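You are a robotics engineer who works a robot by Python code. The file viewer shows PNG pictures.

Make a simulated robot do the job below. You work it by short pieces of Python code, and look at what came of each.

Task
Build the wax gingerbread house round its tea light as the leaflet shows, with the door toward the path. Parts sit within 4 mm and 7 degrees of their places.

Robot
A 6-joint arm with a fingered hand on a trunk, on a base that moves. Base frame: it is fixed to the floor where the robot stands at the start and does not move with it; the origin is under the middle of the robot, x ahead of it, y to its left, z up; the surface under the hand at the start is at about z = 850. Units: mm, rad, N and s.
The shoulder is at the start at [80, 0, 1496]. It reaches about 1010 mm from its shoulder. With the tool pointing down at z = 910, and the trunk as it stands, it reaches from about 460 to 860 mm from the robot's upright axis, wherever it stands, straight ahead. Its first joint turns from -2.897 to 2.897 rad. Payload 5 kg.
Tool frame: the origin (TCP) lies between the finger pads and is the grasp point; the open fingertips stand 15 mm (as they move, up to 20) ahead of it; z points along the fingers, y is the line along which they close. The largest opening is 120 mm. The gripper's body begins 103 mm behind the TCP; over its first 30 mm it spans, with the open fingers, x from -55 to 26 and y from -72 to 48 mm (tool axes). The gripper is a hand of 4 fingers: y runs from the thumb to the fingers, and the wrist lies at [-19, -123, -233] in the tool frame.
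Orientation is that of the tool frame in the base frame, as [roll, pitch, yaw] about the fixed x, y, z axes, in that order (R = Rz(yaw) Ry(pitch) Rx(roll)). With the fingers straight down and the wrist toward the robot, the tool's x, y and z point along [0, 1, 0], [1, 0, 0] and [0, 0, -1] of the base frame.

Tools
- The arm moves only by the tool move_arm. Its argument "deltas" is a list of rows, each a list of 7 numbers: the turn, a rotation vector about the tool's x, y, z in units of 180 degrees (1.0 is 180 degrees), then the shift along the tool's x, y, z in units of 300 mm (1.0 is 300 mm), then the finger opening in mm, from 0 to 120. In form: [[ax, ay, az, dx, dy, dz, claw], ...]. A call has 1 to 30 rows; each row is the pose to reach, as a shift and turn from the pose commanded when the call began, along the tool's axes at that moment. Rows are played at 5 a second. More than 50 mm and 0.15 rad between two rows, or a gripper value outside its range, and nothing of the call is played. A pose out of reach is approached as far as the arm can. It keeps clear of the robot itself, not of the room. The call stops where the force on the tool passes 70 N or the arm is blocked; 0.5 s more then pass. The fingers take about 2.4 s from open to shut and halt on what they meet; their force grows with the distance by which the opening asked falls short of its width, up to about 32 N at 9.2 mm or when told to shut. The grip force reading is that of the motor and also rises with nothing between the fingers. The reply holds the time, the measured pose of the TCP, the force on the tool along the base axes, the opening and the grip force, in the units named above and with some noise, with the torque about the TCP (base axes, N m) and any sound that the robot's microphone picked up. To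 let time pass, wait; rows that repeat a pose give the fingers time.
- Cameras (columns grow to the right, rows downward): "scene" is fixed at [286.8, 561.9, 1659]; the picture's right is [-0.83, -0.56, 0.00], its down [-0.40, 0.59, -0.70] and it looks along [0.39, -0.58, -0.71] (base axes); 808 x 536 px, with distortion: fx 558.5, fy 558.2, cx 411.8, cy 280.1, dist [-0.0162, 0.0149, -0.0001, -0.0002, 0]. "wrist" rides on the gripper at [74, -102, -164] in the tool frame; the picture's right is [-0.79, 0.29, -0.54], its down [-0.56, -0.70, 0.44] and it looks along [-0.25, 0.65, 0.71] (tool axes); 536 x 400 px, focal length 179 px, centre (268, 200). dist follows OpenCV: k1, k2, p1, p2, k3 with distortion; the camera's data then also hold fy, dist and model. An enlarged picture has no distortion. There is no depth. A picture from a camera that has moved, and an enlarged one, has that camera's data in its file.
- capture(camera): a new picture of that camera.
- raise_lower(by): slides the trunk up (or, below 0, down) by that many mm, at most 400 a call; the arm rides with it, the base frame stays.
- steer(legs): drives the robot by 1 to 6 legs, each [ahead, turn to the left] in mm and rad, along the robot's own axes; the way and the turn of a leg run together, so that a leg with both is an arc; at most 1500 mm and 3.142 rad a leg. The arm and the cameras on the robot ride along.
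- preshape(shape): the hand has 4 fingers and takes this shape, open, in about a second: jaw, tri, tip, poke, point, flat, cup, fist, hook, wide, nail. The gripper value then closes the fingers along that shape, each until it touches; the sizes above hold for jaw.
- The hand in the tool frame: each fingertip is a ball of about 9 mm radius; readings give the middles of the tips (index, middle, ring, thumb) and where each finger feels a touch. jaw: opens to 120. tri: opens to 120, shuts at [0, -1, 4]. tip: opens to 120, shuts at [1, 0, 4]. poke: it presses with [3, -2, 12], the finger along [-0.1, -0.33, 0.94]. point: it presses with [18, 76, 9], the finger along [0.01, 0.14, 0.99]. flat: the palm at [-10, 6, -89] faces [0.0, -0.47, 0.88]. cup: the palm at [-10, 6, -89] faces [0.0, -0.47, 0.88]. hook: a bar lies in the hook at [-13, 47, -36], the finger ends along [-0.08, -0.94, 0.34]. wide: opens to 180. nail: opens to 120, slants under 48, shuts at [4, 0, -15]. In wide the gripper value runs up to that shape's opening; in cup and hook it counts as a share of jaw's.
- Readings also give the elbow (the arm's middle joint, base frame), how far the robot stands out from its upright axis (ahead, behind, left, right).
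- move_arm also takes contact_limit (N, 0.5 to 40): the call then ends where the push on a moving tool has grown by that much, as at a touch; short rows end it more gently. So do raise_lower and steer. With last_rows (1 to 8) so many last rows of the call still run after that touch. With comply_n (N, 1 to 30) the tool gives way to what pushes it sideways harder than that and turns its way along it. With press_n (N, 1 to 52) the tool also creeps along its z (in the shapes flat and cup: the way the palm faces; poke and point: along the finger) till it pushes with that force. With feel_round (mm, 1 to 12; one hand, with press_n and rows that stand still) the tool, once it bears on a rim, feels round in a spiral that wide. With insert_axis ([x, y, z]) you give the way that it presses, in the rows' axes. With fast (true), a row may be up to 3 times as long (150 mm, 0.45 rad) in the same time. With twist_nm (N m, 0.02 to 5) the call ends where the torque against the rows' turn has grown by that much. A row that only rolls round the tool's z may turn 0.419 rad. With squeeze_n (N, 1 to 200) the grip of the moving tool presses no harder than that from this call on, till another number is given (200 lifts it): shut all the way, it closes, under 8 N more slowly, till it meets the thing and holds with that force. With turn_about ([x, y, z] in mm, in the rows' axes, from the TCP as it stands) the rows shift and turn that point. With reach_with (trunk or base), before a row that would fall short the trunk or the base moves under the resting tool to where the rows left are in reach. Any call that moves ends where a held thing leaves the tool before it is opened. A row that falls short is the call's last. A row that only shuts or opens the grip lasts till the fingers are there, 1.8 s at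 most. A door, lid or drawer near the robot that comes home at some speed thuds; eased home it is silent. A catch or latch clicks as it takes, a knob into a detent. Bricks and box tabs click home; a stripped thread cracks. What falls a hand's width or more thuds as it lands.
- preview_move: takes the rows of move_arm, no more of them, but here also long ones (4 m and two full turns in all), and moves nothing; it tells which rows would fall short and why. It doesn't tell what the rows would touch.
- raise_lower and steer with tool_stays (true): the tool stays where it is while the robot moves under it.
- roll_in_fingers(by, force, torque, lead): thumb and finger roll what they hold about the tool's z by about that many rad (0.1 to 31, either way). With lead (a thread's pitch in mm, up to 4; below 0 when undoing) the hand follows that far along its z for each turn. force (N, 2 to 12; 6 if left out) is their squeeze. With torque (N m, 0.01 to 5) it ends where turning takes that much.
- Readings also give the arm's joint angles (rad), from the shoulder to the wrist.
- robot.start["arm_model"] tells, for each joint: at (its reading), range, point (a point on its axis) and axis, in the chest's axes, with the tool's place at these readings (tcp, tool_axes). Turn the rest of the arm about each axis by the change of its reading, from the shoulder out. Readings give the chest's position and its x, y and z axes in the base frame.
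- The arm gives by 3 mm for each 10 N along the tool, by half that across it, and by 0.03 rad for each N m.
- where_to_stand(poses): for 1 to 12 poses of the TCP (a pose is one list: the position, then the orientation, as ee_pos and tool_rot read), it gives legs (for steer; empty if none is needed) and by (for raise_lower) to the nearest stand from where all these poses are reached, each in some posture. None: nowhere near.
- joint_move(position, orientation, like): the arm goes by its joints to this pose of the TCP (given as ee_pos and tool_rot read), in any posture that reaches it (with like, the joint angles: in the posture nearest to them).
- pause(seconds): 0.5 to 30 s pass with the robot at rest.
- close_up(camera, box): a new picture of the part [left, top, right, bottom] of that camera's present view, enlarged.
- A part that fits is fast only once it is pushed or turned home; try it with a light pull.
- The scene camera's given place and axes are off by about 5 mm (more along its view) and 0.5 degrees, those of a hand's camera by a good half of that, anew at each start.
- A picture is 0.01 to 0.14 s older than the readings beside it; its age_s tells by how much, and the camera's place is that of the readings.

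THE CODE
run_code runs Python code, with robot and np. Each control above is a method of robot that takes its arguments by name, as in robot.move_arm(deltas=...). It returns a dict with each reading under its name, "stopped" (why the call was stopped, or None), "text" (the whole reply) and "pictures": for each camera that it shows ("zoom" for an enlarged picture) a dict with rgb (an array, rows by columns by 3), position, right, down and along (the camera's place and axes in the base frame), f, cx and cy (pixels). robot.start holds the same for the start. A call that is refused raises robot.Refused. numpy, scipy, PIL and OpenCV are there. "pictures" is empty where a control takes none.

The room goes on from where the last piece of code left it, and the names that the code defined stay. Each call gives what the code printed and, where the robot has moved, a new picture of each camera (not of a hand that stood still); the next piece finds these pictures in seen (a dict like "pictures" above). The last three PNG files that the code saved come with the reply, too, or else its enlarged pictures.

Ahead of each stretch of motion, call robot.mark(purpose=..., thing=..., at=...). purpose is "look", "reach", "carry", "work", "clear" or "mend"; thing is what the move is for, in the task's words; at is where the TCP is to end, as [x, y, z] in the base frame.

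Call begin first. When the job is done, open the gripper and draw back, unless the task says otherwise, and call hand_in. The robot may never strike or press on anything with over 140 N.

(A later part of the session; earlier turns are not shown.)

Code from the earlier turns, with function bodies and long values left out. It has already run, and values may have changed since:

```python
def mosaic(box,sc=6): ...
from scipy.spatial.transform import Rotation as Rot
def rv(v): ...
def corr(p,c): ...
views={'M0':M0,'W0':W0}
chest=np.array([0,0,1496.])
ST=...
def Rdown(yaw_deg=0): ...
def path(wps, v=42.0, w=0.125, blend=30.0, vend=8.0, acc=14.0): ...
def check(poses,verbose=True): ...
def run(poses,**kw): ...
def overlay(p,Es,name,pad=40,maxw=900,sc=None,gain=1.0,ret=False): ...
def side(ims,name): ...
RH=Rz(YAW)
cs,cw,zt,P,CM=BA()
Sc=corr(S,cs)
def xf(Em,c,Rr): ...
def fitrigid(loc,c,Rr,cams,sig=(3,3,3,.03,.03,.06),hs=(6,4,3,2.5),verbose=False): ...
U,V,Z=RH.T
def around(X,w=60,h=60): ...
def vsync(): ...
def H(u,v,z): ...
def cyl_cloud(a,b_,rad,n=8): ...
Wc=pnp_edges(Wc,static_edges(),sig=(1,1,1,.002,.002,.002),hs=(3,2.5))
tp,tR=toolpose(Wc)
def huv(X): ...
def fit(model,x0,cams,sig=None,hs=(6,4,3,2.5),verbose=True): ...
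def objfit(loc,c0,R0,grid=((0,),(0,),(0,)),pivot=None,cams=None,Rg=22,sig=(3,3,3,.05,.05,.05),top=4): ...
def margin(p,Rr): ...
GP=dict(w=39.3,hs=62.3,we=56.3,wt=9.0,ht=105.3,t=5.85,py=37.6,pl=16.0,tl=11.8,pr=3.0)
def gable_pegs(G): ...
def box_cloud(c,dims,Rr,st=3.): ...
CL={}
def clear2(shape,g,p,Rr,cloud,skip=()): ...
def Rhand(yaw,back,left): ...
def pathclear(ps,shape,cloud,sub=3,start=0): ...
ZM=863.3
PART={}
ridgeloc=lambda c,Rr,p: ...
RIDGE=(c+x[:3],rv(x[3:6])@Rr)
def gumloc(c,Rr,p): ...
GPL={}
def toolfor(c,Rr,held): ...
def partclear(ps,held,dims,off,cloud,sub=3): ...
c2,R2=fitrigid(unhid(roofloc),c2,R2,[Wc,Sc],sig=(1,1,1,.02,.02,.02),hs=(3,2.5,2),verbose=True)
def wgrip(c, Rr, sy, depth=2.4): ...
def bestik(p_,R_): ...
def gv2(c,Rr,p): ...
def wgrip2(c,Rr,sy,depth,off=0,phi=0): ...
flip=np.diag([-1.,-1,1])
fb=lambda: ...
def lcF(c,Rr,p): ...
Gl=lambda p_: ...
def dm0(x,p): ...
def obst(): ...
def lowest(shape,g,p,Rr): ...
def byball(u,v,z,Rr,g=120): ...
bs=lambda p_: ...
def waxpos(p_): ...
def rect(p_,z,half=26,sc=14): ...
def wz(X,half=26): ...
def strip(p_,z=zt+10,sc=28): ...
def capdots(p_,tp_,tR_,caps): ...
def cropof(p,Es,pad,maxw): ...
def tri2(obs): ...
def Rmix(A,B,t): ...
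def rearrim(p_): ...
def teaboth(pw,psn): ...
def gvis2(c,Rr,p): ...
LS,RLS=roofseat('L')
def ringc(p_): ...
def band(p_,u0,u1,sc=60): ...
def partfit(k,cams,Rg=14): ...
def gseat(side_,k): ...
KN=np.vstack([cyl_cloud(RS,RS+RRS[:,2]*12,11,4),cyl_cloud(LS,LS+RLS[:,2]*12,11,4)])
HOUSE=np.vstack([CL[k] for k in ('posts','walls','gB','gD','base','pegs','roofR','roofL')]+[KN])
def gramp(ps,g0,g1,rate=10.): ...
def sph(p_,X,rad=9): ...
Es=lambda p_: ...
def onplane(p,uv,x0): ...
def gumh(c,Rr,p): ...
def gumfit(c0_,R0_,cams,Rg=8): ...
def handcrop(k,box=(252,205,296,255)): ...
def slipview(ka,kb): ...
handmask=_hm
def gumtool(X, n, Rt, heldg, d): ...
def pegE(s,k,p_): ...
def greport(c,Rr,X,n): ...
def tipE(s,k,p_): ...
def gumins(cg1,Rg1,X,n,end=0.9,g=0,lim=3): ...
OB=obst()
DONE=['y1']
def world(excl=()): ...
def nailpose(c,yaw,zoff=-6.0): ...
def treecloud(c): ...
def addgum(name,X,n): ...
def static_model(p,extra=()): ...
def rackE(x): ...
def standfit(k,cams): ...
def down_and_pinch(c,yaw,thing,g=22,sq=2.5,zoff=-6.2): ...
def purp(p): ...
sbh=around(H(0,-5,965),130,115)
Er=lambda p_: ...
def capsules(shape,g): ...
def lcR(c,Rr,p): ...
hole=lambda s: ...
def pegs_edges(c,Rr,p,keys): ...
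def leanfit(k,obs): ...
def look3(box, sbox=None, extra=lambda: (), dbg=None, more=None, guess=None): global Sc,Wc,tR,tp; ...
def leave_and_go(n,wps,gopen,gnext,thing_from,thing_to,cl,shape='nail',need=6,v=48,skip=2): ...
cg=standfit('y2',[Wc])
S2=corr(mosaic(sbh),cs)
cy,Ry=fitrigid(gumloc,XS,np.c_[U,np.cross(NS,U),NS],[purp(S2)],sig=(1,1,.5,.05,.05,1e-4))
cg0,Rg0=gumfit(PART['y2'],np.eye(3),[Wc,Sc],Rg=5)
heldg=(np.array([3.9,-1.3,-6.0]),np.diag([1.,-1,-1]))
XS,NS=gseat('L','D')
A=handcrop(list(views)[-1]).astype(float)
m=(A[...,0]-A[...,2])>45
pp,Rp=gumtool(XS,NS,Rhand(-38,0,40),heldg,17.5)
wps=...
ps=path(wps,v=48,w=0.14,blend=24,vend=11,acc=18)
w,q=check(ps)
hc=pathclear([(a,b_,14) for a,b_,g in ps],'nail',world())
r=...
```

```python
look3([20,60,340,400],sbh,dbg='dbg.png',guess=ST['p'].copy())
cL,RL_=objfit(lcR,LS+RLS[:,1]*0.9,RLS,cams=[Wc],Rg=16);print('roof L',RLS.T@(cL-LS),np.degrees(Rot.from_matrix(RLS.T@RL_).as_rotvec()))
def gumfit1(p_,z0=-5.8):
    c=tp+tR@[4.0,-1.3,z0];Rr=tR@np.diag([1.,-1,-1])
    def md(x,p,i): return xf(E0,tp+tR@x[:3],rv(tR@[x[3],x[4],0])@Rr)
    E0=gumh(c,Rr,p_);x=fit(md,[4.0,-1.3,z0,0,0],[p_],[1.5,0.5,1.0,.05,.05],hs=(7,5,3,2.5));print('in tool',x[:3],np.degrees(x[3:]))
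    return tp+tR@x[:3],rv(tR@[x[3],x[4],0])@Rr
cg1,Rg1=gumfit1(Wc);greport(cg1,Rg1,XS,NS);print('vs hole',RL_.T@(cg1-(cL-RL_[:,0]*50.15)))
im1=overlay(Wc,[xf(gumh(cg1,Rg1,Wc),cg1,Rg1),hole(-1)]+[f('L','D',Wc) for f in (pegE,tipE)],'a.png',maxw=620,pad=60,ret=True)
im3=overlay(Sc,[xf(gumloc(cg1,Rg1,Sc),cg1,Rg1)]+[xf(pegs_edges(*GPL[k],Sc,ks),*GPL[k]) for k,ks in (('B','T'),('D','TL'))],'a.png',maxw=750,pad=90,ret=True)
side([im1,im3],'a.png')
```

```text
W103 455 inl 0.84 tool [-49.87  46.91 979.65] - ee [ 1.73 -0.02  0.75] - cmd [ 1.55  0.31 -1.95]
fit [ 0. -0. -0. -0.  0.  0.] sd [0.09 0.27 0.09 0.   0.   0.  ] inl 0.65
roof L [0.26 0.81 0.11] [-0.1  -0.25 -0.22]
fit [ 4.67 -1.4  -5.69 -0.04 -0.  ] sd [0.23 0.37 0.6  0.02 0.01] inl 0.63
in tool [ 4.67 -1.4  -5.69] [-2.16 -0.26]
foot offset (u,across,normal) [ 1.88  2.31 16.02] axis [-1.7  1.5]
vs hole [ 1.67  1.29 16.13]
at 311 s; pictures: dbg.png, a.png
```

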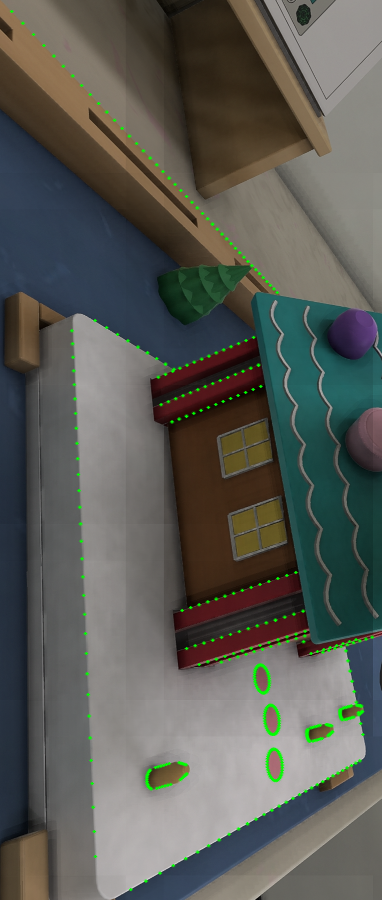

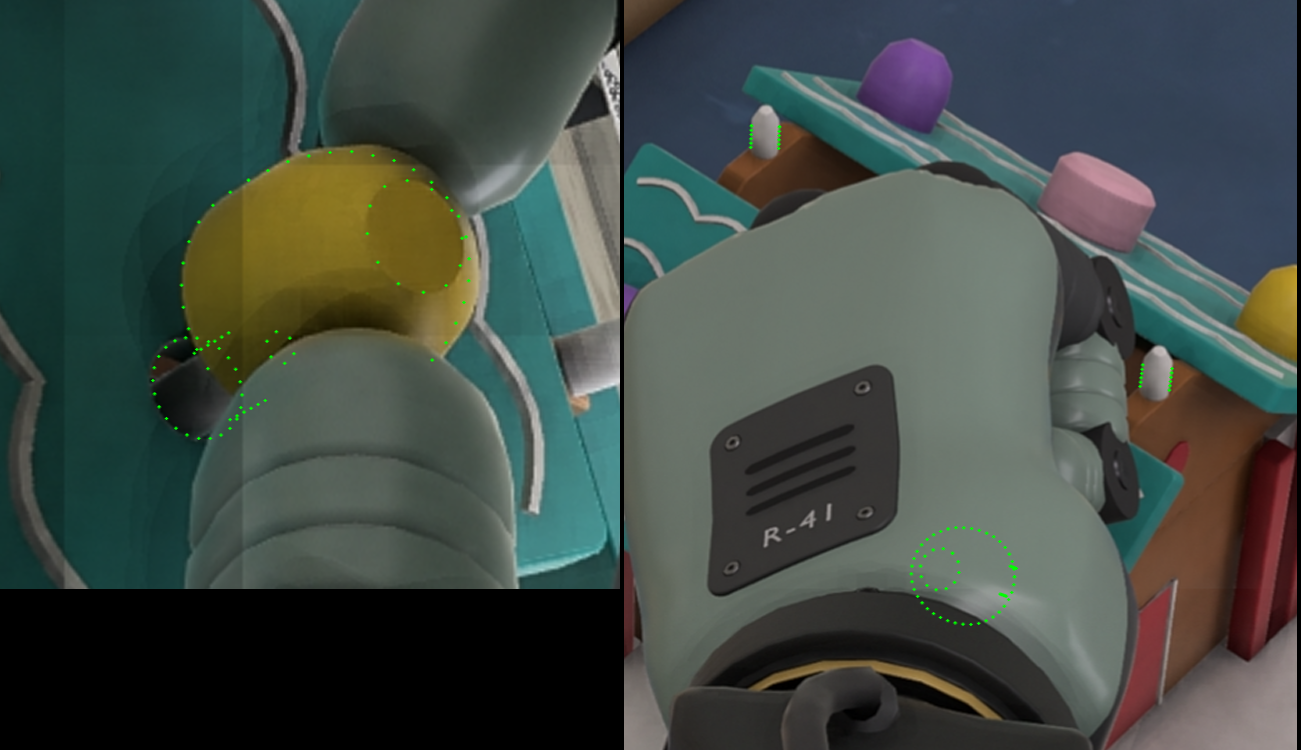

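```python
cg1=tp+tR@[4.75,-1.7,-5.7];Rg1=tR@np.diag([1.,-1,-1]);kprev=list(views)[-1]
robot.mark(purpose='carry',thing='second yellow gumdrop',at=XS.tolist())
r,heldg=gumins(cg1,Rg1,XS,NS,end=0.9)
look3([20,60,340,400],sbh,guess=ST['p'].copy())
cL,RL_=objfit(lcR,cL,RL_,cams=[Wc],Rg=16);print('roof L',RLS.T@(cL-LS))
cg1,Rg1=gumfit1(Wc);greport(cg1,Rg1,XS,NS);print('vs hole',RL_.T@(cg1-(cL-RL_[:,0]*50.15)))
slipview(kprev,list(views)[-1])
```

```text
t 312.4 pos [546.8, 30.3, 968.8] err [-1.4 -0.7 -0.9] [0.14 0.11 0.03] F [0.8, 0.5, -0.8] T [-0.02, 0.02, -0.03] open 10.9 gf 2.1 
   | touch: [[6.0, 6.4, -14.1], -, -, [4.4, -9.9, -14.6]]
   | joints allow a turn about the tool's z of: [0.524, -2.443]
W104 446 inl 0.82 tool [-51.15  34.28 970.17] - ee [ 1.75 -0.28  1.37] - cmd [ 0.31 -1.    0.46]
fit [-0.    0.01  0.    0.    0.   -0.  ] sd [0.1  0.26 0.08 0.   0.   0.  ] inl 0.68
roof L [ 0.71  0.66 -0.01]
fit [ 5.21 -1.53 -5.85 -0.03  0.04] sd [0.23 0.37 0.6  0.02 0.01] inl 0.51
in tool [ 5.21 -1.53 -5.85] [-1.86  2.33]
foot offset (u,across,normal) [ 0.83 -0.78  0.81] axis [-3.1 -0.8]
vs hole [ 0.22 -1.58  1.13]
at 312 s; pictures: scene, wrist, a.png
```

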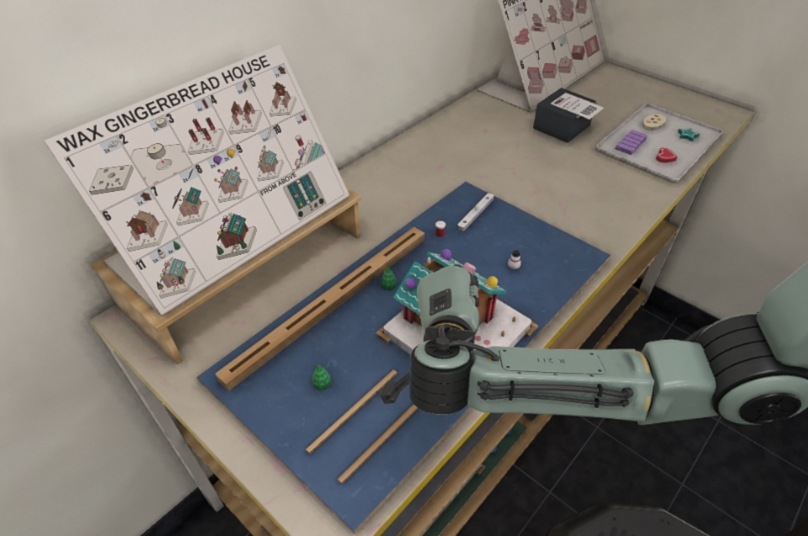

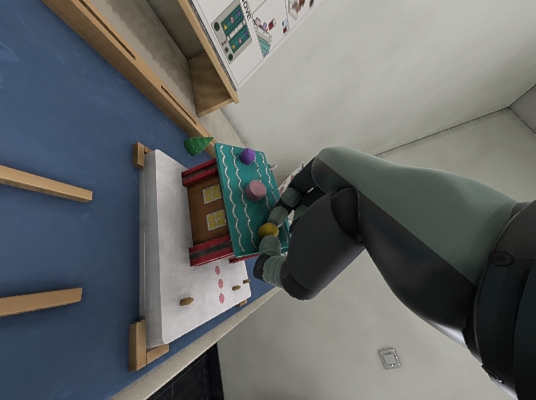

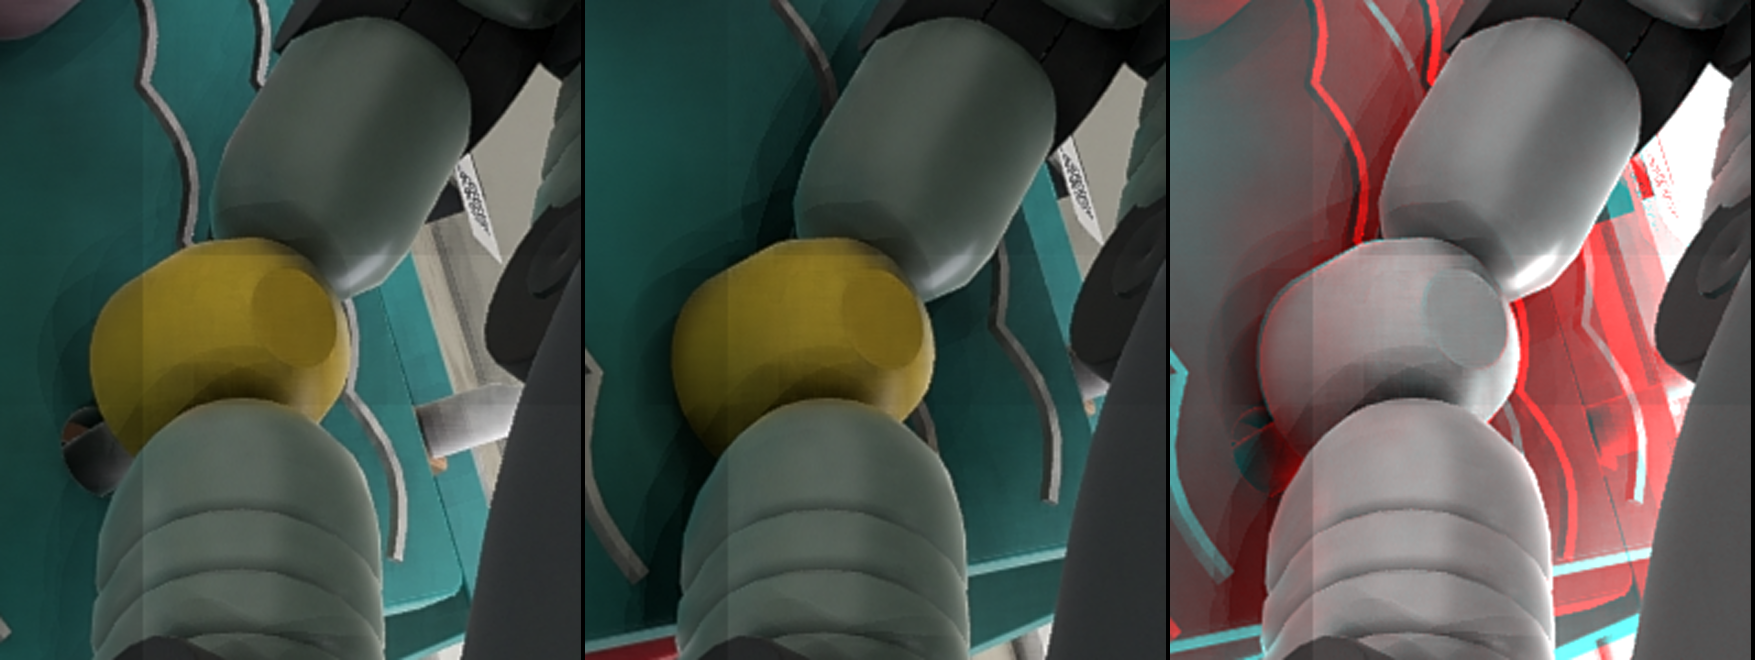

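```python
addgum('gLD',XS,NS);chest[2]=ST['last']['chest position'][2];print(chest)
cR,RR=RIDGE
TP={k:GPL[k][0]+GPL[k][1]@[0,0,105] for k in 'BD'};xs=(TP['B']-TP['D']);xs/=np.linalg.norm(xs)
RSEAT=((TP['B']+TP['D'])/2+Z*11.8,np.c_[xs,np.cross(Z,xs),Z]);print(huv(RSEAT[0]))
def ridgegrip(beta,hb=10.7):
    Rt=Rdown(-0.2)@rv([0,np.radians(-beta),0]);mid=np.array([cR[0],cR[1],ZM+hb]);return mid-Rt@[3.5,-1.2,-15.4],Rt
for beta in (0,10,15,20,25):
    p_,Rt=ridgegrip(beta);hd=(Rt.T@(cR-p_),Rt.T@RR)
    out=[beta,(-Rt[:,2]).round(2),margin(p_,Rt),margin(p_+Z*28,Rt)]
    for s in (1,-1):
        pp,Rp=toolfor(RSEAT[0],RSEAT[1]@np.diag([s,s,1.]),hd);out+=['yaw %.0f'%np.degrees(np.arctan2(*(RH.T@Rp[:,1])[1::-1])),margin(pp,Rp),margin(pp+Z*20,Rp),margin(pp+Z*40,Rp)]
    print(out)
```

```text
[   0.     0.  1540.8]
[  -0.07   -0.25 1002.5 ]
[0, array([-0., -0.,  1.]), 'e8 m0.17 j3 elb0.21', 'e0 m0.46 j3 elb0.49', 'yaw -90', 'e0 m0.03 j5 elb1.45', 'e3 m0.00 j5 elb1.49', 'e15 m0.00 j5 elb1.53', 'yaw 90', 'e0 m0.19 j5 elb1.37', 'e0 m0.15 j5 elb1.42', 'e0 m0.11 j5 elb1.46']
[10, array([0.  , 0.17, 0.98]), 'e0 m0.46 j3 elb0.50', 'e0 m0.69 j3 elb0.72', 'yaw -90', 'e15 m0.00 j5 elb1.27', 'e28 m0.00 j5 elb1.31', 'e41 m0.00 j5 elb1.35', 'yaw 90', 'e0 m0.28 j5 elb1.52', 'e0 m0.24 j5 elb1.57', 'e0 m0.20 j5 elb1.61']
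[15, array([0.  , 0.26, 0.97]), 'e0 m0.56 j3 elb0.60', 'e0 m0.75 j3 elb0.79', 'yaw -90', 'e24 m0.00 j5 elb1.14', 'e38 m0.00 j5 elb1.16', 'e52 m0.00 j5 elb1.19', 'yaw 90', 'e0 m0.34 j5 elb1.59', 'e0 m0.29 j5 elb1.63', 'e0 m0.25 j5 elb1.67']
[20, array([0.  , 0.34, 0.94]), 'e0 m0.62 j3 elb0.66', 'e0 m0.79 j3 elb0.83', 'yaw -90', 'e30 m0.00 j5 elb0.95', 'e44 m0.00 j5 elb0.92', 'e58 m0.00 j5 elb0.87', 'yaw 90', 'e0 m0.40 j5 elb1.64', 'e0 m0.35 j5 elb1.69', 'e0 m0.31 j5 elb1.73']
[25, array([0.  , 0.42, 0.91]), 'e0 m0.66 j3 elb0.69', 'e0 m0.82 j3 elb0.86', 'yaw -90', 'e29 m0.00 j5 elb0.72', 'e41 m0.00 j5 elb0.63', 'e52 m0.00 j5 elb0.51', 'yaw 90', 'e0 m0.46 j5 elb1.69', 'e0 m0.42 j5 elb1.73', 'e0 m0.37 j5 elb1.78']
at 312 s; pictures: none, as the robot has not moved
```

```python
pg1,Rg1_=ridgegrip(12,10.9);pre=pg1+Z*28
wps=[(tp+NS*34,tR,22),(H(-25,5,1024),Rmix(tR,Rg1_,0.35),22),(H(40,-110,1003),Rmix(tR,Rg1_,0.7),22),(pre+Z*48+V*18-U*12,Rg1_,22),(pre,Rg1_,22)]
r=leave_and_go(NS,wps,22,22,'second yellow gumdrop','ridge',world(['gLD']))
```

```text
rows 14 ikerr 0.00 maxdq 0.21 margin 0.27 [ 0.52  0.61  0.    0.75  0.24 -0.72 -0.72]
[6.4, 17.6, 24.7, 21.4, 17.7, 26.5, 37.0, 57.9, 87.7, 80.3, 64.6, 39.1, 20.6, 11.7]
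t 313.9 pos [547.1, 30.4, 969.0] err [-1.4  0.4 -1.2] [ 0.04  0.29 -0.12] F [-0.4, 0.4, 0.1] T [-0.02, -0.04, -0.01] open 22.5 gf 0.2 
   | mean force: [0.01, 0.08, 0.01]
   | joints allow a turn about the tool's z of: [0.524, -2.443]
t 317.2 pos [707.2, -323.5, 888.9] err [-5.2  0.5  1. ] [-0.2   0.31 -0.37] F [-1.1, -0.1, 0.2] T [-0.03, 0.0, 0.0] open 23.0 gf 0.1 
   | joints allow a turn about the tool's z of: [1.222, -0.349]
[[3.7, 19.7, -15.0], [-11.4, -5.6, -55.7], [-33.8, -8.2, -65.1], [1.7, -21.4, -16.3]]
at 317 s; pictures: scene, wrist
```

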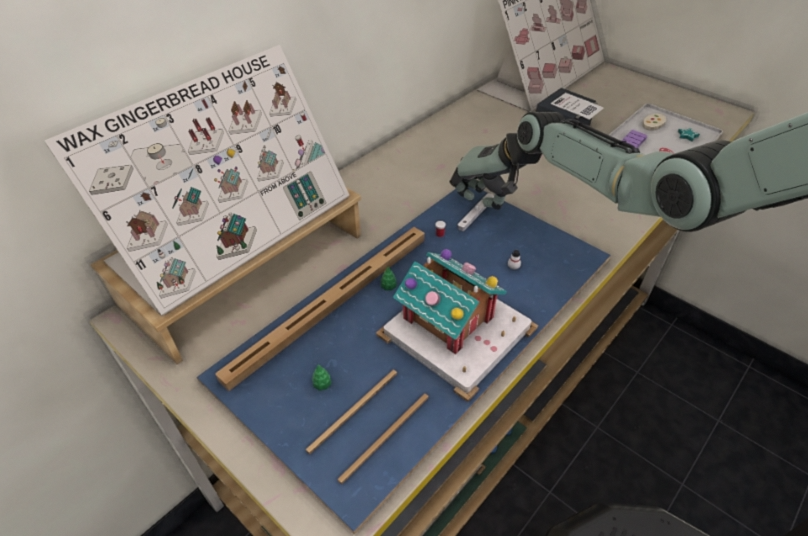

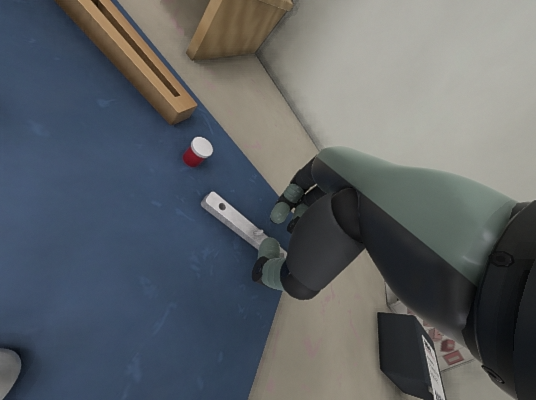

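```python
look3([0,0,330,400],around(cR+Z*10,90,90),dbg='dbg.png',guess=ST['p'].copy())
def nailhid(p,X,ftq=None):
    ft=np.array(ST['last']['fingertips']);hid=handmask(p,X,'nail',ST['last']['opening'],1)
    d1=p['position']-X;d1/=np.linalg.norm(d1,axis=1)[:,None]
    for a,b_,rad in ((ft[0],ft[0]+[0,19,-8],8.8),(ft[3],ft[3]+[0,-27,-12],11)):
        for t in np.linspace(0,1,8):
            q=tp+tR@(a+(np.array(b_)-a)*t)-X;s=(q*d1).sum(1);hid|=(s>-3)&(np.linalg.norm(q-s[:,None]*d1,axis=1)<rad+0.6)
    return hid
def ridh(c,Rr,p):
    E=ridgeloc(c,Rr,p);return E[~nailhid(p,E[:,:3]@Rr.T+c)]
c1,R1=fitrigid(ridh,cR,RR,[Wc,Sc],sig=(2,2,.2,.002,.002,.03),verbose=True);print(c1-cR,np.degrees(Rot.from_matrix(R1@RR.T).as_rotvec()),'in tool',tR.T@(c1-tp))
S2=corr(mosaic(sbh),cs)
cy,Ry=fitrigid(gumloc,XS,np.c_[U,np.cross(NS,U),NS],[S2],sig=(1,1,.5,.05,.05,1e-4));greport(cy,Ry,XS,NS)
leanfit('D',[(S2,'T')]);leanfit('B',[(S2,'T')])
side([overlay(p_,[xf(ridh(c1,R1,p_),c1,R1)],'a.png',maxw=480,pad=60,ret=True) for p_ in (Wc,Sc)]+[overlay(S2,[xf(gumloc(cy,Ry,S2),cy,Ry)]+[xf(pegs_edges(*GPL[k],S2,'T'),*GPL[k]) for k in 'BD'],'a.png',maxw=700,pad=130,ret=True)],'a.png')
```

```text
W105 83 inl 0.80 tool [ 153.64 -297.17  889.65] - ee [ 2.05 -1.4   0.75] - cmd [-3.16 -0.88  1.78]
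fit [ 0.06 -0.28 -0.19 -0.   -0.   -0.  ] sd [0.09 0.08 0.14 0.   0.   0.  ] inl 0.93
[ 0.06 -0.28 -0.19] [-0.05 -0.   -0.07] in tool [10.07  2.07 12.38]
foot offset (u,across,normal) [1.36 0.09 0.29] axis [-0.1  0.3]
D lean change deg [0.28]
B lean change deg [0.25]
at 317 s; pictures: dbg.png, a.png
```

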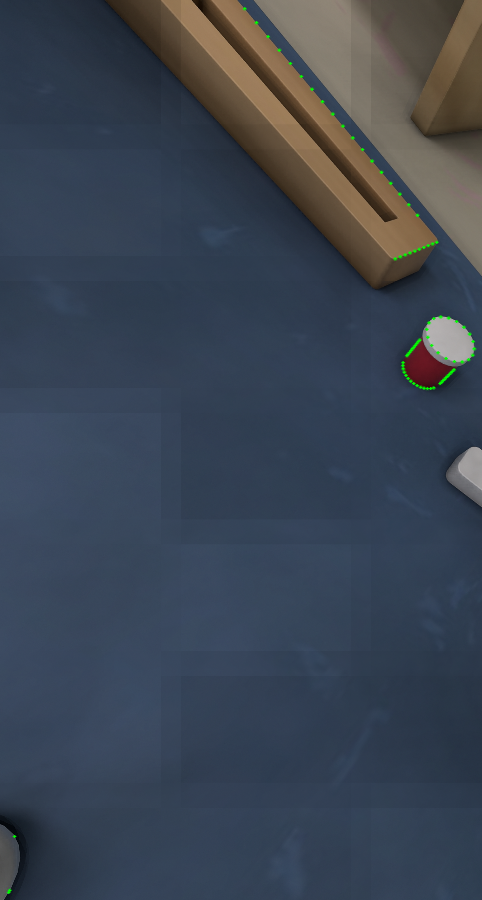

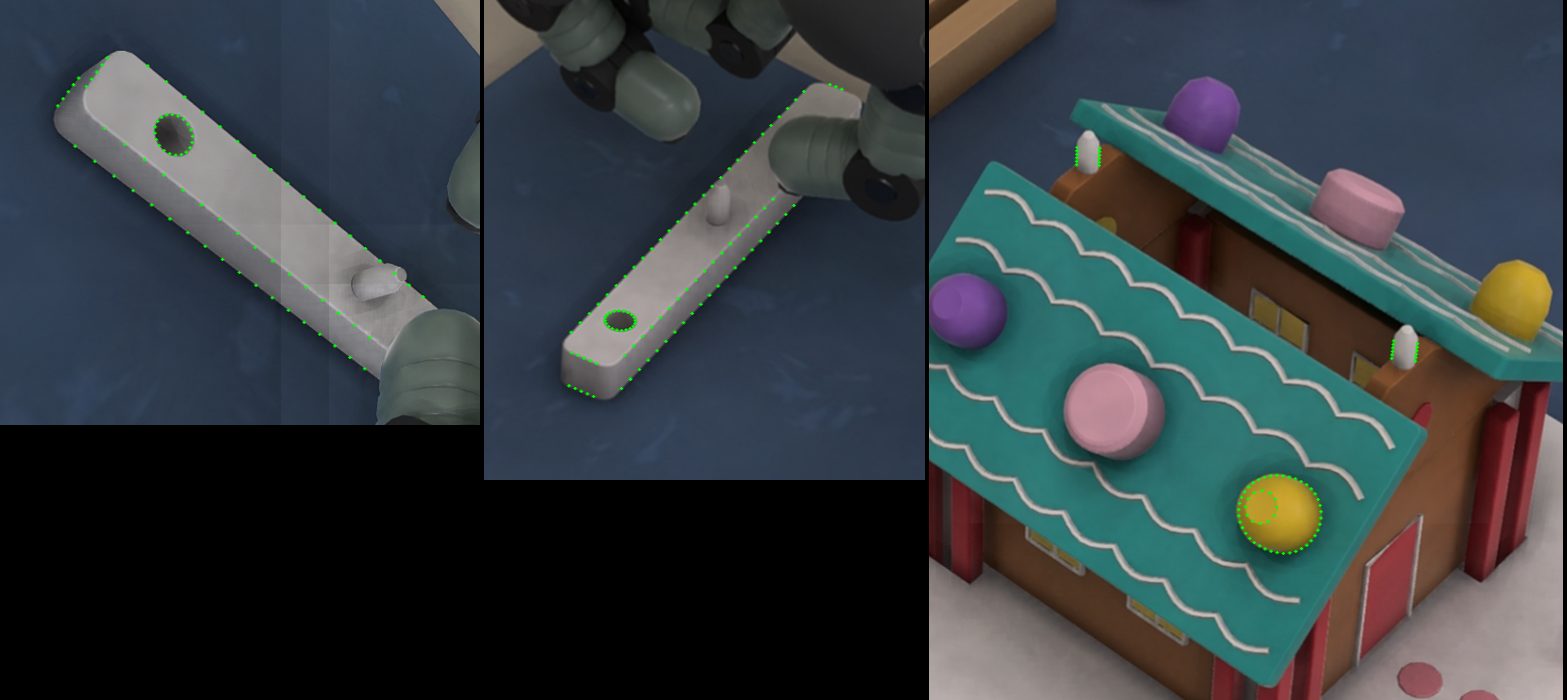

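```python
cR=np.array([c1[0],c1[1],cR[2]]);RR=R1
def down_to(p1,R1,thing,g,sq,fs=((0.72,0.2),(0.33,0),(0.08,0),(0,0))):
    vsync();d=(tp-p1)[2];lat=(tp-p1)*[1,1,0]
    robot.mark(purpose='reach',thing=thing,at=p1.tolist())
    return run([(p1+Z*d*f+lat*k,R1,g) for f,k in fs]+[(p1,R1,0)],squeeze_n=sq)
pg1,Rg1_=ridgegrip(12,10.7)
r=down_to(pg1,Rg1_,'ridge',22,4.5);print(r['fingertips']);DONE.append('ridge')
look3([0,0,330,400],around(cR+Z*10,90,90),guess=ST['p'].copy())
c1,R1=fitrigid(ridh,cR,RR,[Wc,Sc],sig=(2,2,.4,.01,.01,.03),verbose=True);print(c1-cR,np.degrees(Rot.from_matrix(R1@RR.T).as_rotvec()),'in tool',tR.T@(c1-tp))
print('tips in ridge frame',[(R1.T@(tp+tR@np.array(f)-c1)).round(1) for f in np.array(r['fingertips'])[[0,3]]])
side([overlay(p_,[xf(ridh(c1,R1,p_),c1,R1)],'a.png',maxw=620,pad=60,ret=True) for p_ in (Wc,Sc)],'a.png')
```

```text
t 319.5 pos [711.4, -323.4, 857.8] err [-1.1  0.9 -1.9] [ 0.03 -0.03  0.16] F [-0.2, 0.4, 0.4] T [-0.03, -0.01, -0.01] open 12.9 gf 4.1 
   | touch: [[5.4, 5.8, -15.7], -, -, [2.9, -9.3, -16.9]]
   | joints allow a turn about the tool's z of: [0.873, -0.175]
[[5.0, 12.5, -15.4], [-10.9, -4.5, -62.0], [-33.1, -8.1, -71.1], [2.7, -18.0, -16.7]]
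W106 75 inl 0.75 tool [ 156.75 -296.42  859.29] - ee [ 1.03 -1.16  1.49] - cmd [-0.04 -0.26 -0.37]
fit [ 0.12  0.67  0.22 -0.    0.02  0.03] sd [0.2  0.08 0.27 0.   0.01 0.  ] inl 0.79
[0.12 0.67 0.22] [-0.02  0.97  1.69] in tool [  4.    -0.98 -17.74]
tips in ridge frame [array([  0.2, -13.5,  -2.2]), array([-1.1, 17. , -1.1])]
at 319 s; pictures: scene, wrist, a.png
```

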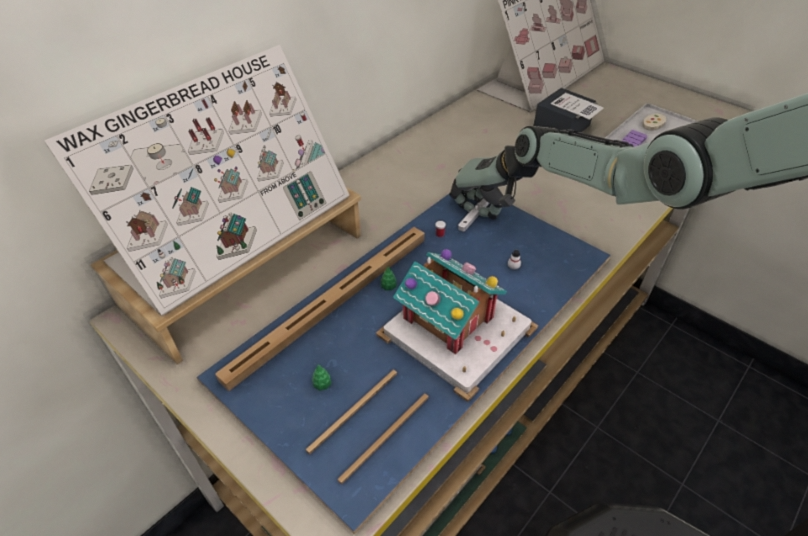

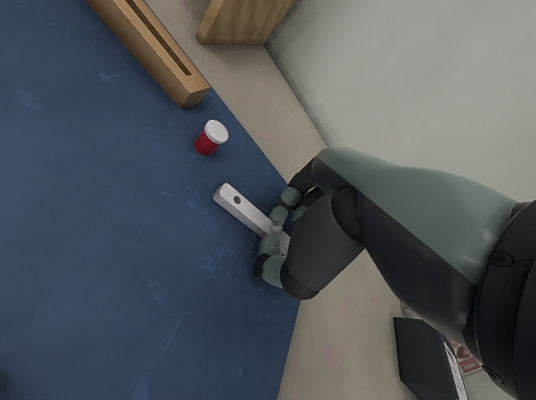

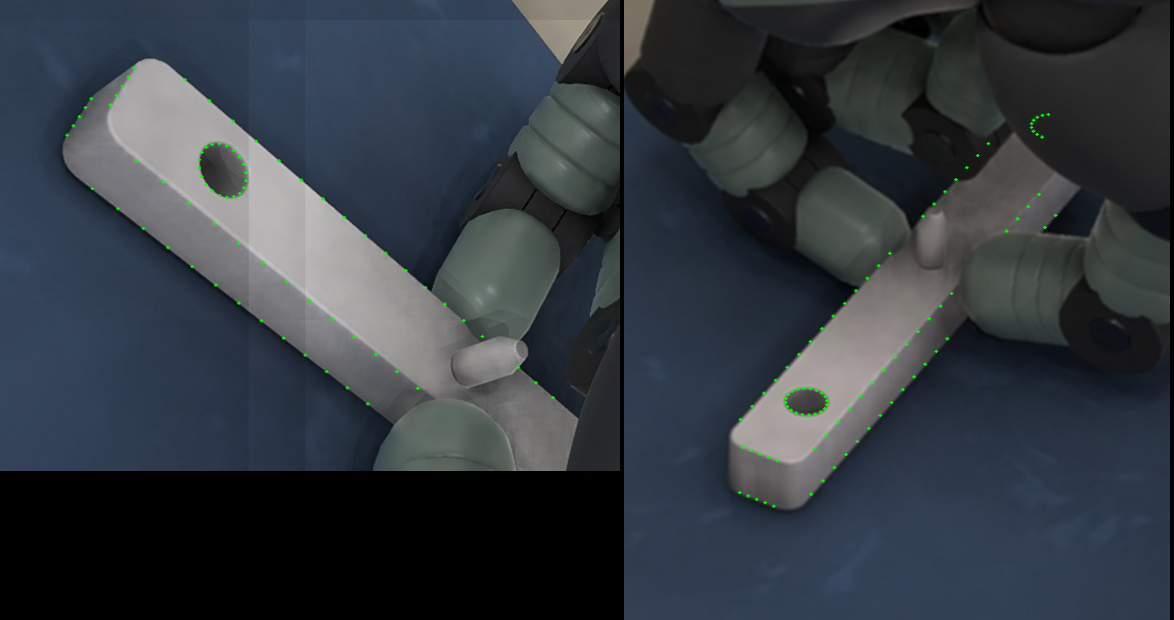

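```python
held=(tR.T@(c1-tp),tR.T@R1)
TP={k:GPL[k][0]+GPL[k][1]@[0,0,105] for k in 'BD'};xs=(TP['B']-TP['D']);xs/=np.linalg.norm(xs)
RSEAT=((TP['B']+TP['D'])/2+Z*11.8,np.c_[xs,np.cross(Z,xs),Z]@flip)
pp,Rp=toolfor(RSEAT[0]+Z*20,RSEAT[1],held);print(np.degrees(np.arctan2(*(RH.T@Rp[:,1])[1::-1])))
vsync()
wps=[(tp+Z*62,Rmix(tR,Rp,0.04),0),(H(60,-140,1008),Rmix(tR,Rp,0.62),0),(pp+Z*22-V*14,Rmix(tR,Rp,0.98),0),(pp,Rp,0)]
ps=path(wps,v=47,w=0.135,blend=26,vend=10,acc=16);w,q=check(ps)
cl=world();hc=pathclear([(a,b_,14) for a,b_,g in ps],'nail',cl);pc=partclear(ps,held,[136.4,16,12],[0,0,-6],cl);print(hc,pc)
if w<0.5 and min(hc)>7 and min(pc)>6:
    robot.mark(purpose='carry',thing='ridge',at=(pp-Z*20).tolist())
    r=run(ps);print(r['fingertips'])
```

```text
88.31343740154513
rows 15 ikerr 0.00 maxdq 0.17 margin 0.25 [ 0.27  0.31  0.    1.59  0.69 -1.73 -1.58]
[75.7, 80.6, 81.1, 74.7, 75.9, 86.9, 97.1, 72.7, 54.7, 41.3, 39.5, 37.9, 36.9, 27.0, 18.4] [31.7, 32.3, 42.3, 62.4, 80.3, 79.6, 67.1, 57.6, 49.7, 40.9, 36.3, 32.3, 25.5, 16.3, 8.3]
t 323.0 pos [602.6, -7.9, 1003.8] err [-0.3  2.8 -2.1] [-0.39  0.21  0.08] F [1.0, 0.3, -0.3] T [-0.01, -0.02, -0.01] open 11.6 gf 4.5 
   | touch: [[4.3, 6.1, -15.4], -, -, [3.2, -10.1, -16.2]]
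   | joints allow a turn about the tool's z of: [3.316, -0.524]
[[5.0, 12.5, -15.4], [-10.0, -4.5, -65.6], [-33.0, -7.6, -74.9], [2.7, -18.0, -16.7]]
at 323 s; pictures: scene, wrist
```

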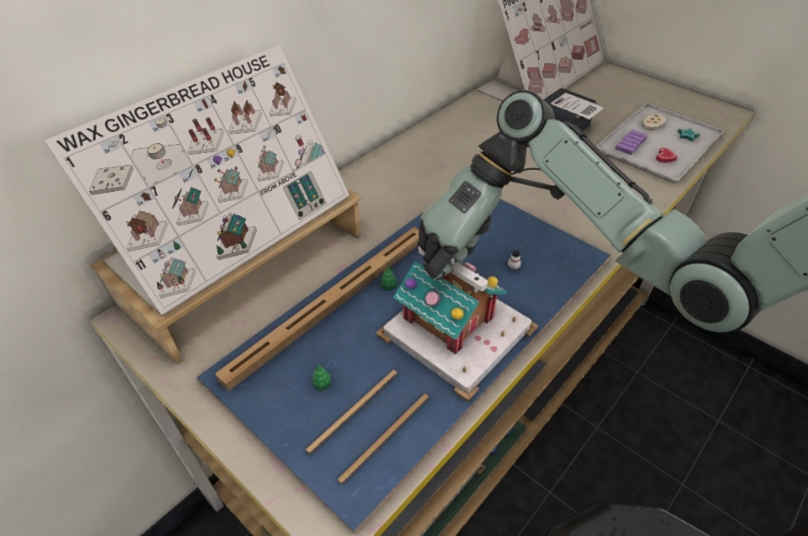

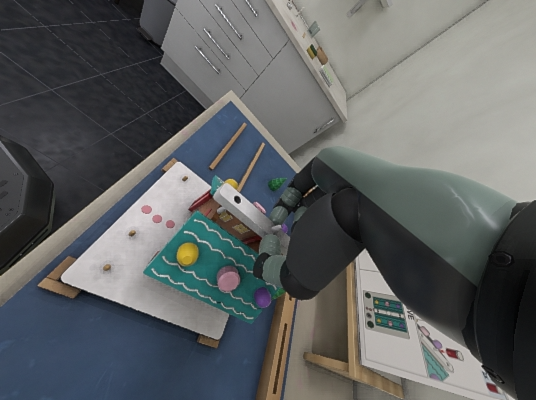

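```python
ridbox=lambda:[(tp+tR@(held[0]+held[1]@[0,0,-6]),[142,22,18],tR@held[1])]
look3([40,130,330,400],sbh,extra=ridbox,dbg='dbg.png',guess=ST['p'].copy())
def ridreport():
    global c2,R2
    c2,R2=objfit(ridh,tp+tR@held[0],tR@held[1],((0,),(-4,-2,0,2,4),(-2,0,2)),cams=[Wc,Sc],Rg=14)
    print('in tool',tR.T@(c2-tp),'slip',np.degrees(Rot.from_matrix(held[1].T@tR.T@R2).as_rotvec()),'\noffset',RH.T@(c2-RSEAT[0]),'rot',np.degrees(RH.T@Rot.from_matrix(R2@RSEAT[1].T).as_rotvec()))
    side([overlay(p_,[xf(ridh(c2,R2,p_),c2,R2)]+[xf(pegs_edges(*GPL[k],p_,'T'),*GPL[k]) for k in 'BD'],'a.png',maxw=720,pad=50,ret=True) for p_ in (Wc,Sc)],'a.png')
ridreport()
```

```text
W107 352 inl 0.93 tool [   7.58    2.26 1004.5 ] - ee [ 0.09 -1.34  0.7 ] - cmd [-0.19  1.49 -1.43]
fit [ 0.  0. -0. -0.  0.  0.] sd [0.06 0.09 0.11 0.01 0.   0.  ] inl 0.76
in tool [  3.93  -1.16 -18.1 ] slip [ 2.03 -0.09 -0.46] 
offset [-0.31  1.37 18.95] rot [-2.4   0.27 -0.46]
at 323 s; pictures: dbg.png, a.png
```

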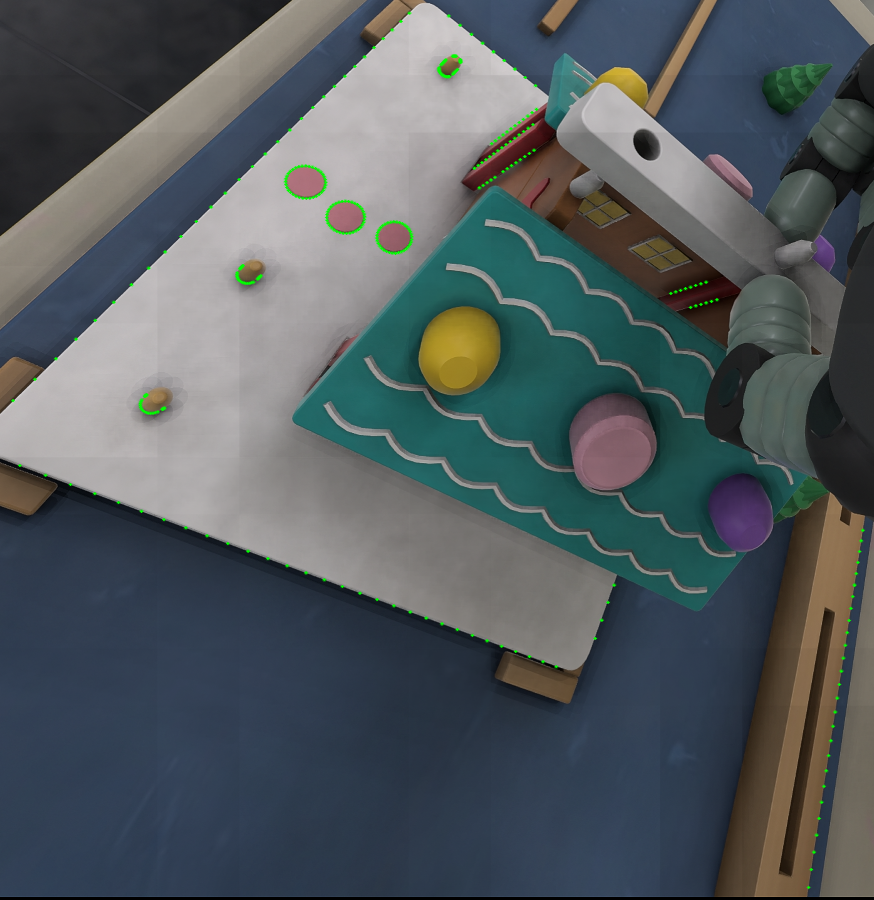

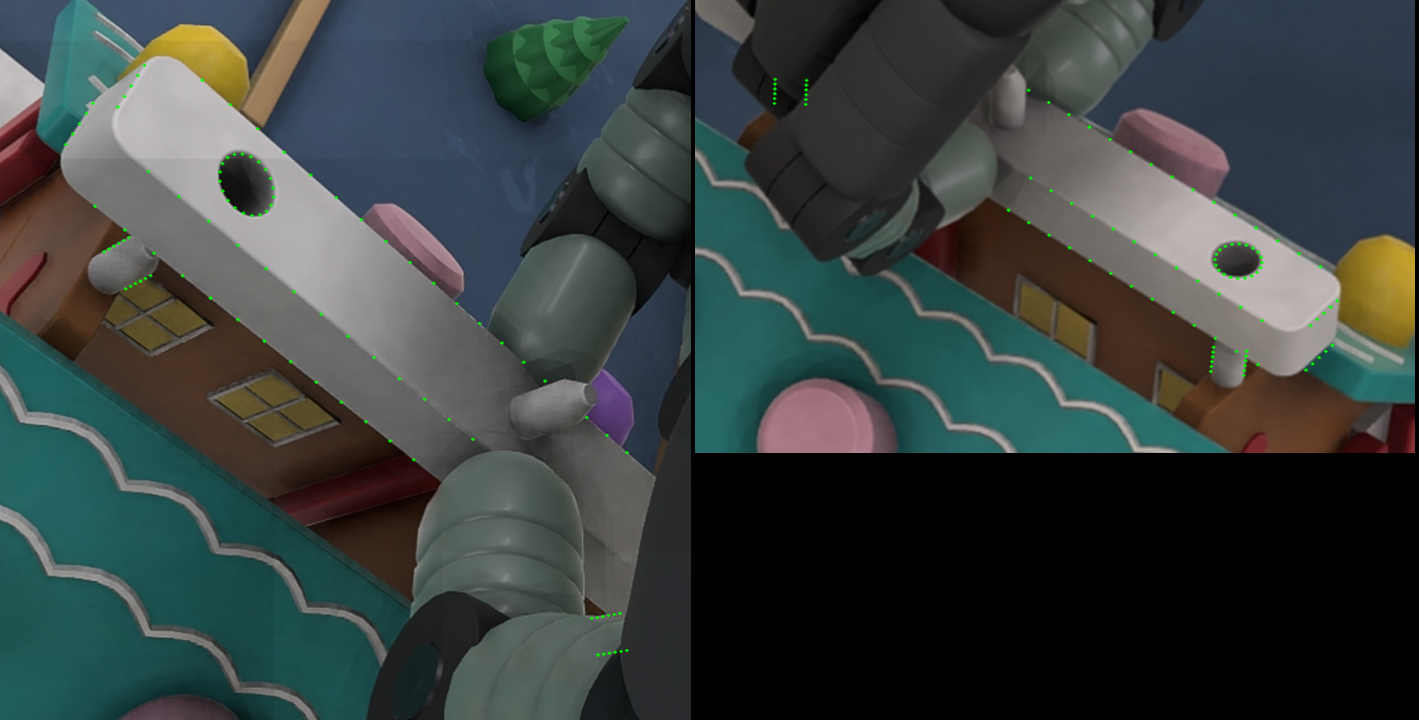

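```python
held=(tR.T@(c2-tp),tR.T@R2)
p2,R1=toolfor(RSEAT[0]+Z*1.6,RSEAT[1],held);vsync()
robot.mark(purpose='carry',thing='ridge',at=p2.tolist())
r=run([(p2+Z*d,R1,0) for d in (13.6,10,5.6,2,0)],contact_limit=3)
look3([40,130,330,400],sbh,extra=ridbox,guess=ST['p'].copy());ridreport()
```

```text
t 324.3 pos [603.3, -7.6, 987.4] err [0.3 2.3 0.2] [0.21 0.09 0.05] F [0.4, -1.0, -0.1] T [-0.03, -0.04, 0.02] open 11.5 gf 4.6 
   | touch: [[5.0, 5.8, -13.0], -, -, [3.5, -10.7, -15.8]]
   | joints allow a turn about the tool's z of: [3.491, -0.698]
W108 339 inl 0.90 tool [  8.43   1.64 987.56] - ee [ 0.15 -2.37  0.16] - cmd [ 0.44 -0.08  0.33]
fit [-0. -0.  0.  0. -0. -0.] sd [0.05 0.09 0.11 0.01 0.   0.  ] inl 0.91
in tool [  3.94  -1.5  -17.53] slip [-0.58 -0.48  1.23] 
offset [ 0.63 -0.37  1.36] rot [0.74 0.7  1.19]
at 324 s; pictures: scene, wrist, a.png
```

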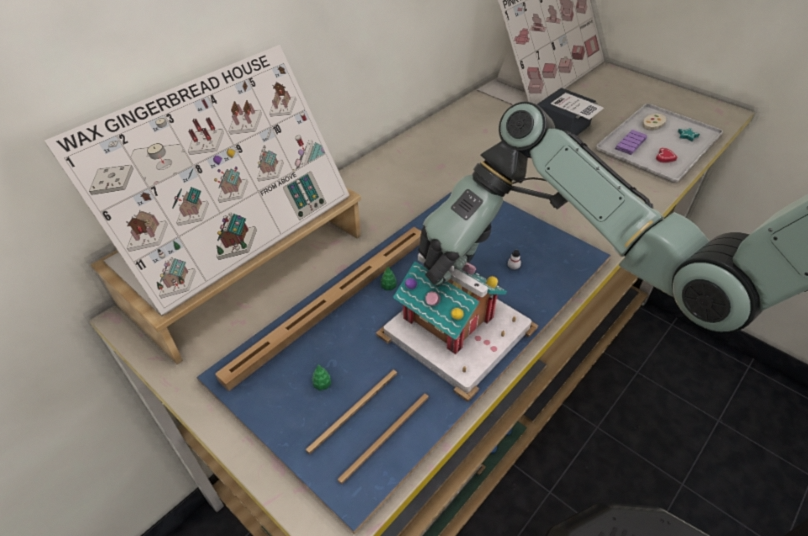

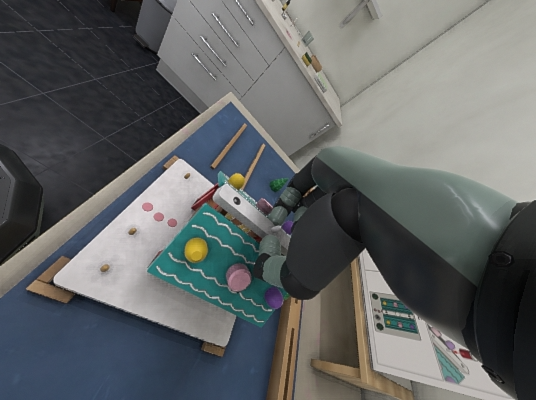

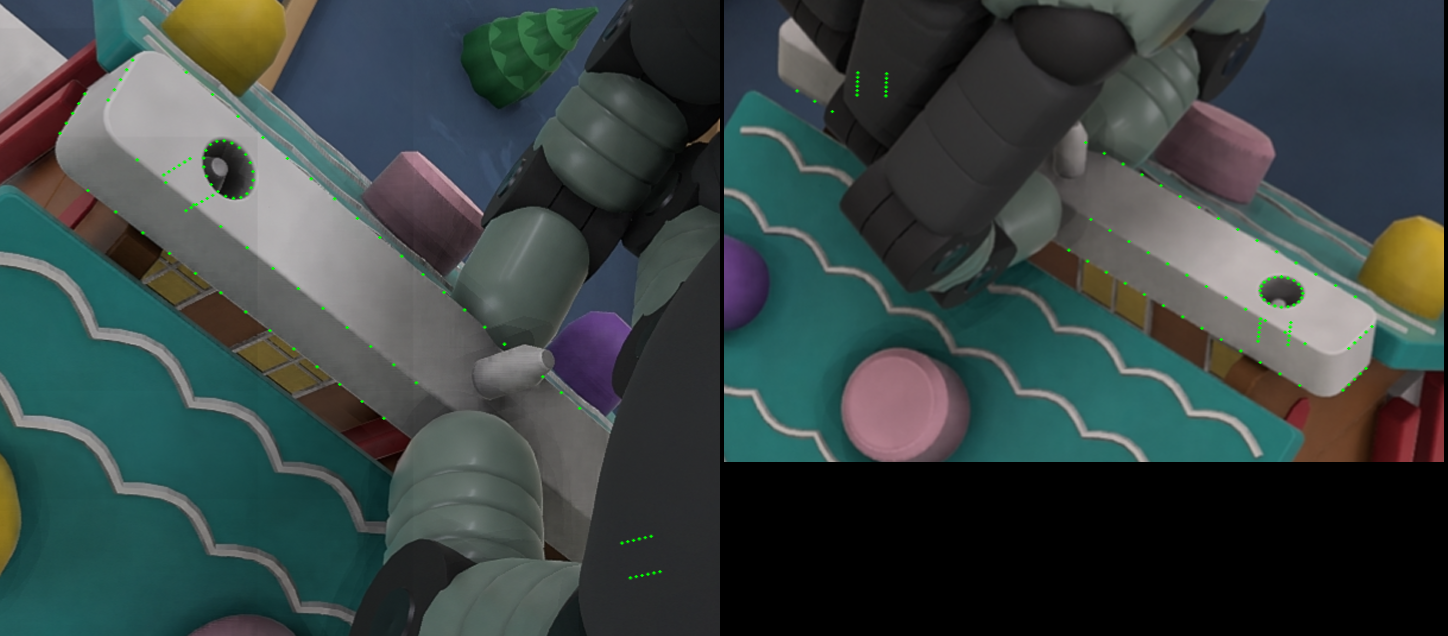

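```python
HOUSE=np.vstack([HOUSE,box_cloud(RSEAT[0]-Z*6,[136.4,16,12],RSEAT[1])]);OB['rpeg']=cyl_cloud(RSEAT[0],RSEAT[0]+Z*12,3,3)
def nailgrip(c,hb,Rt): return c+Z*hb-Rt@[3.7,-1.3,-15.5],Rt
for y,l in ((0,0),(-15,0),(0,8),(10,0)):
    p_,Rt=nailgrip(PART['chim'],17,Rhand(y,0,l));print(y,l,margin(p_,Rt),clear2('nail',26,p_,Rt,world(['chim'])))
pg1,Rg1_=nailgrip(PART['chim'],17,Rhand(0,0,0));pre=pg1+Z*25
wps=[(tp+Z*32,tR,22),(H(85,-100,1002),Rmix(tR,Rg1_,0.62),26),(pre+Z*42+V*6-U*8,Rg1_,26),(pre,Rg1_,26)]
r=leave_and_go(Z,wps,22,26,'ridge','chimney',world(),need=3)
```

```text
0 0 e0 m0.64 j3 elb0.67 (26.9, 3)
-15 0 e0 m0.72 j3 elb0.75 (35.9, 4)
0 8 e0 m0.71 j3 elb0.74 (25.8, 3)
10 0 e0 m0.52 j3 elb0.55 (19.6, 3)
rows 15 ikerr 0.00 maxdq 0.13 margin 0.27 [ 0.39  0.57  0.    0.82  0.23 -0.78 -0.37]
[2.0, 10.9, 14.2, 18.5, 19.3, 24.3, 31.4, 40.2, 53.6, 65.7, 78.1, 57.0, 37.7, 18.5, 8.3]
t 325.8 pos [603.2, -7.8, 987.5] err [-0.3  2.2 -0.1] [ 0.03 -0.11  0.09] F [-0.7, 0.5, 0.6] T [0.01, 0.03, 0.0] open 23.3 gf 0.0 
   | mean force: [-0.13, -0.06, 0.42]
   | joints allow a turn about the tool's z of: [3.491, -0.698]
t 329.2 pos [742.4, -218.4, 889.8] err [ 0.9  0.1 -0.1] [ 0.11 -0.45  0.03] F [0.0, -0.5, 0.3] T [0.0, -0.04, 0.01] open 26.0 gf 0.0 
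   | joints allow a turn about the tool's z of: [1.222, -0.524]
[[4.0, 21.7, -15.0], [-11.6, -5.2, -55.8], [-33.4, -8.1, -66.0], [2.1, -23.5, -16.6]]
at 329 s; pictures: scene, wrist
```

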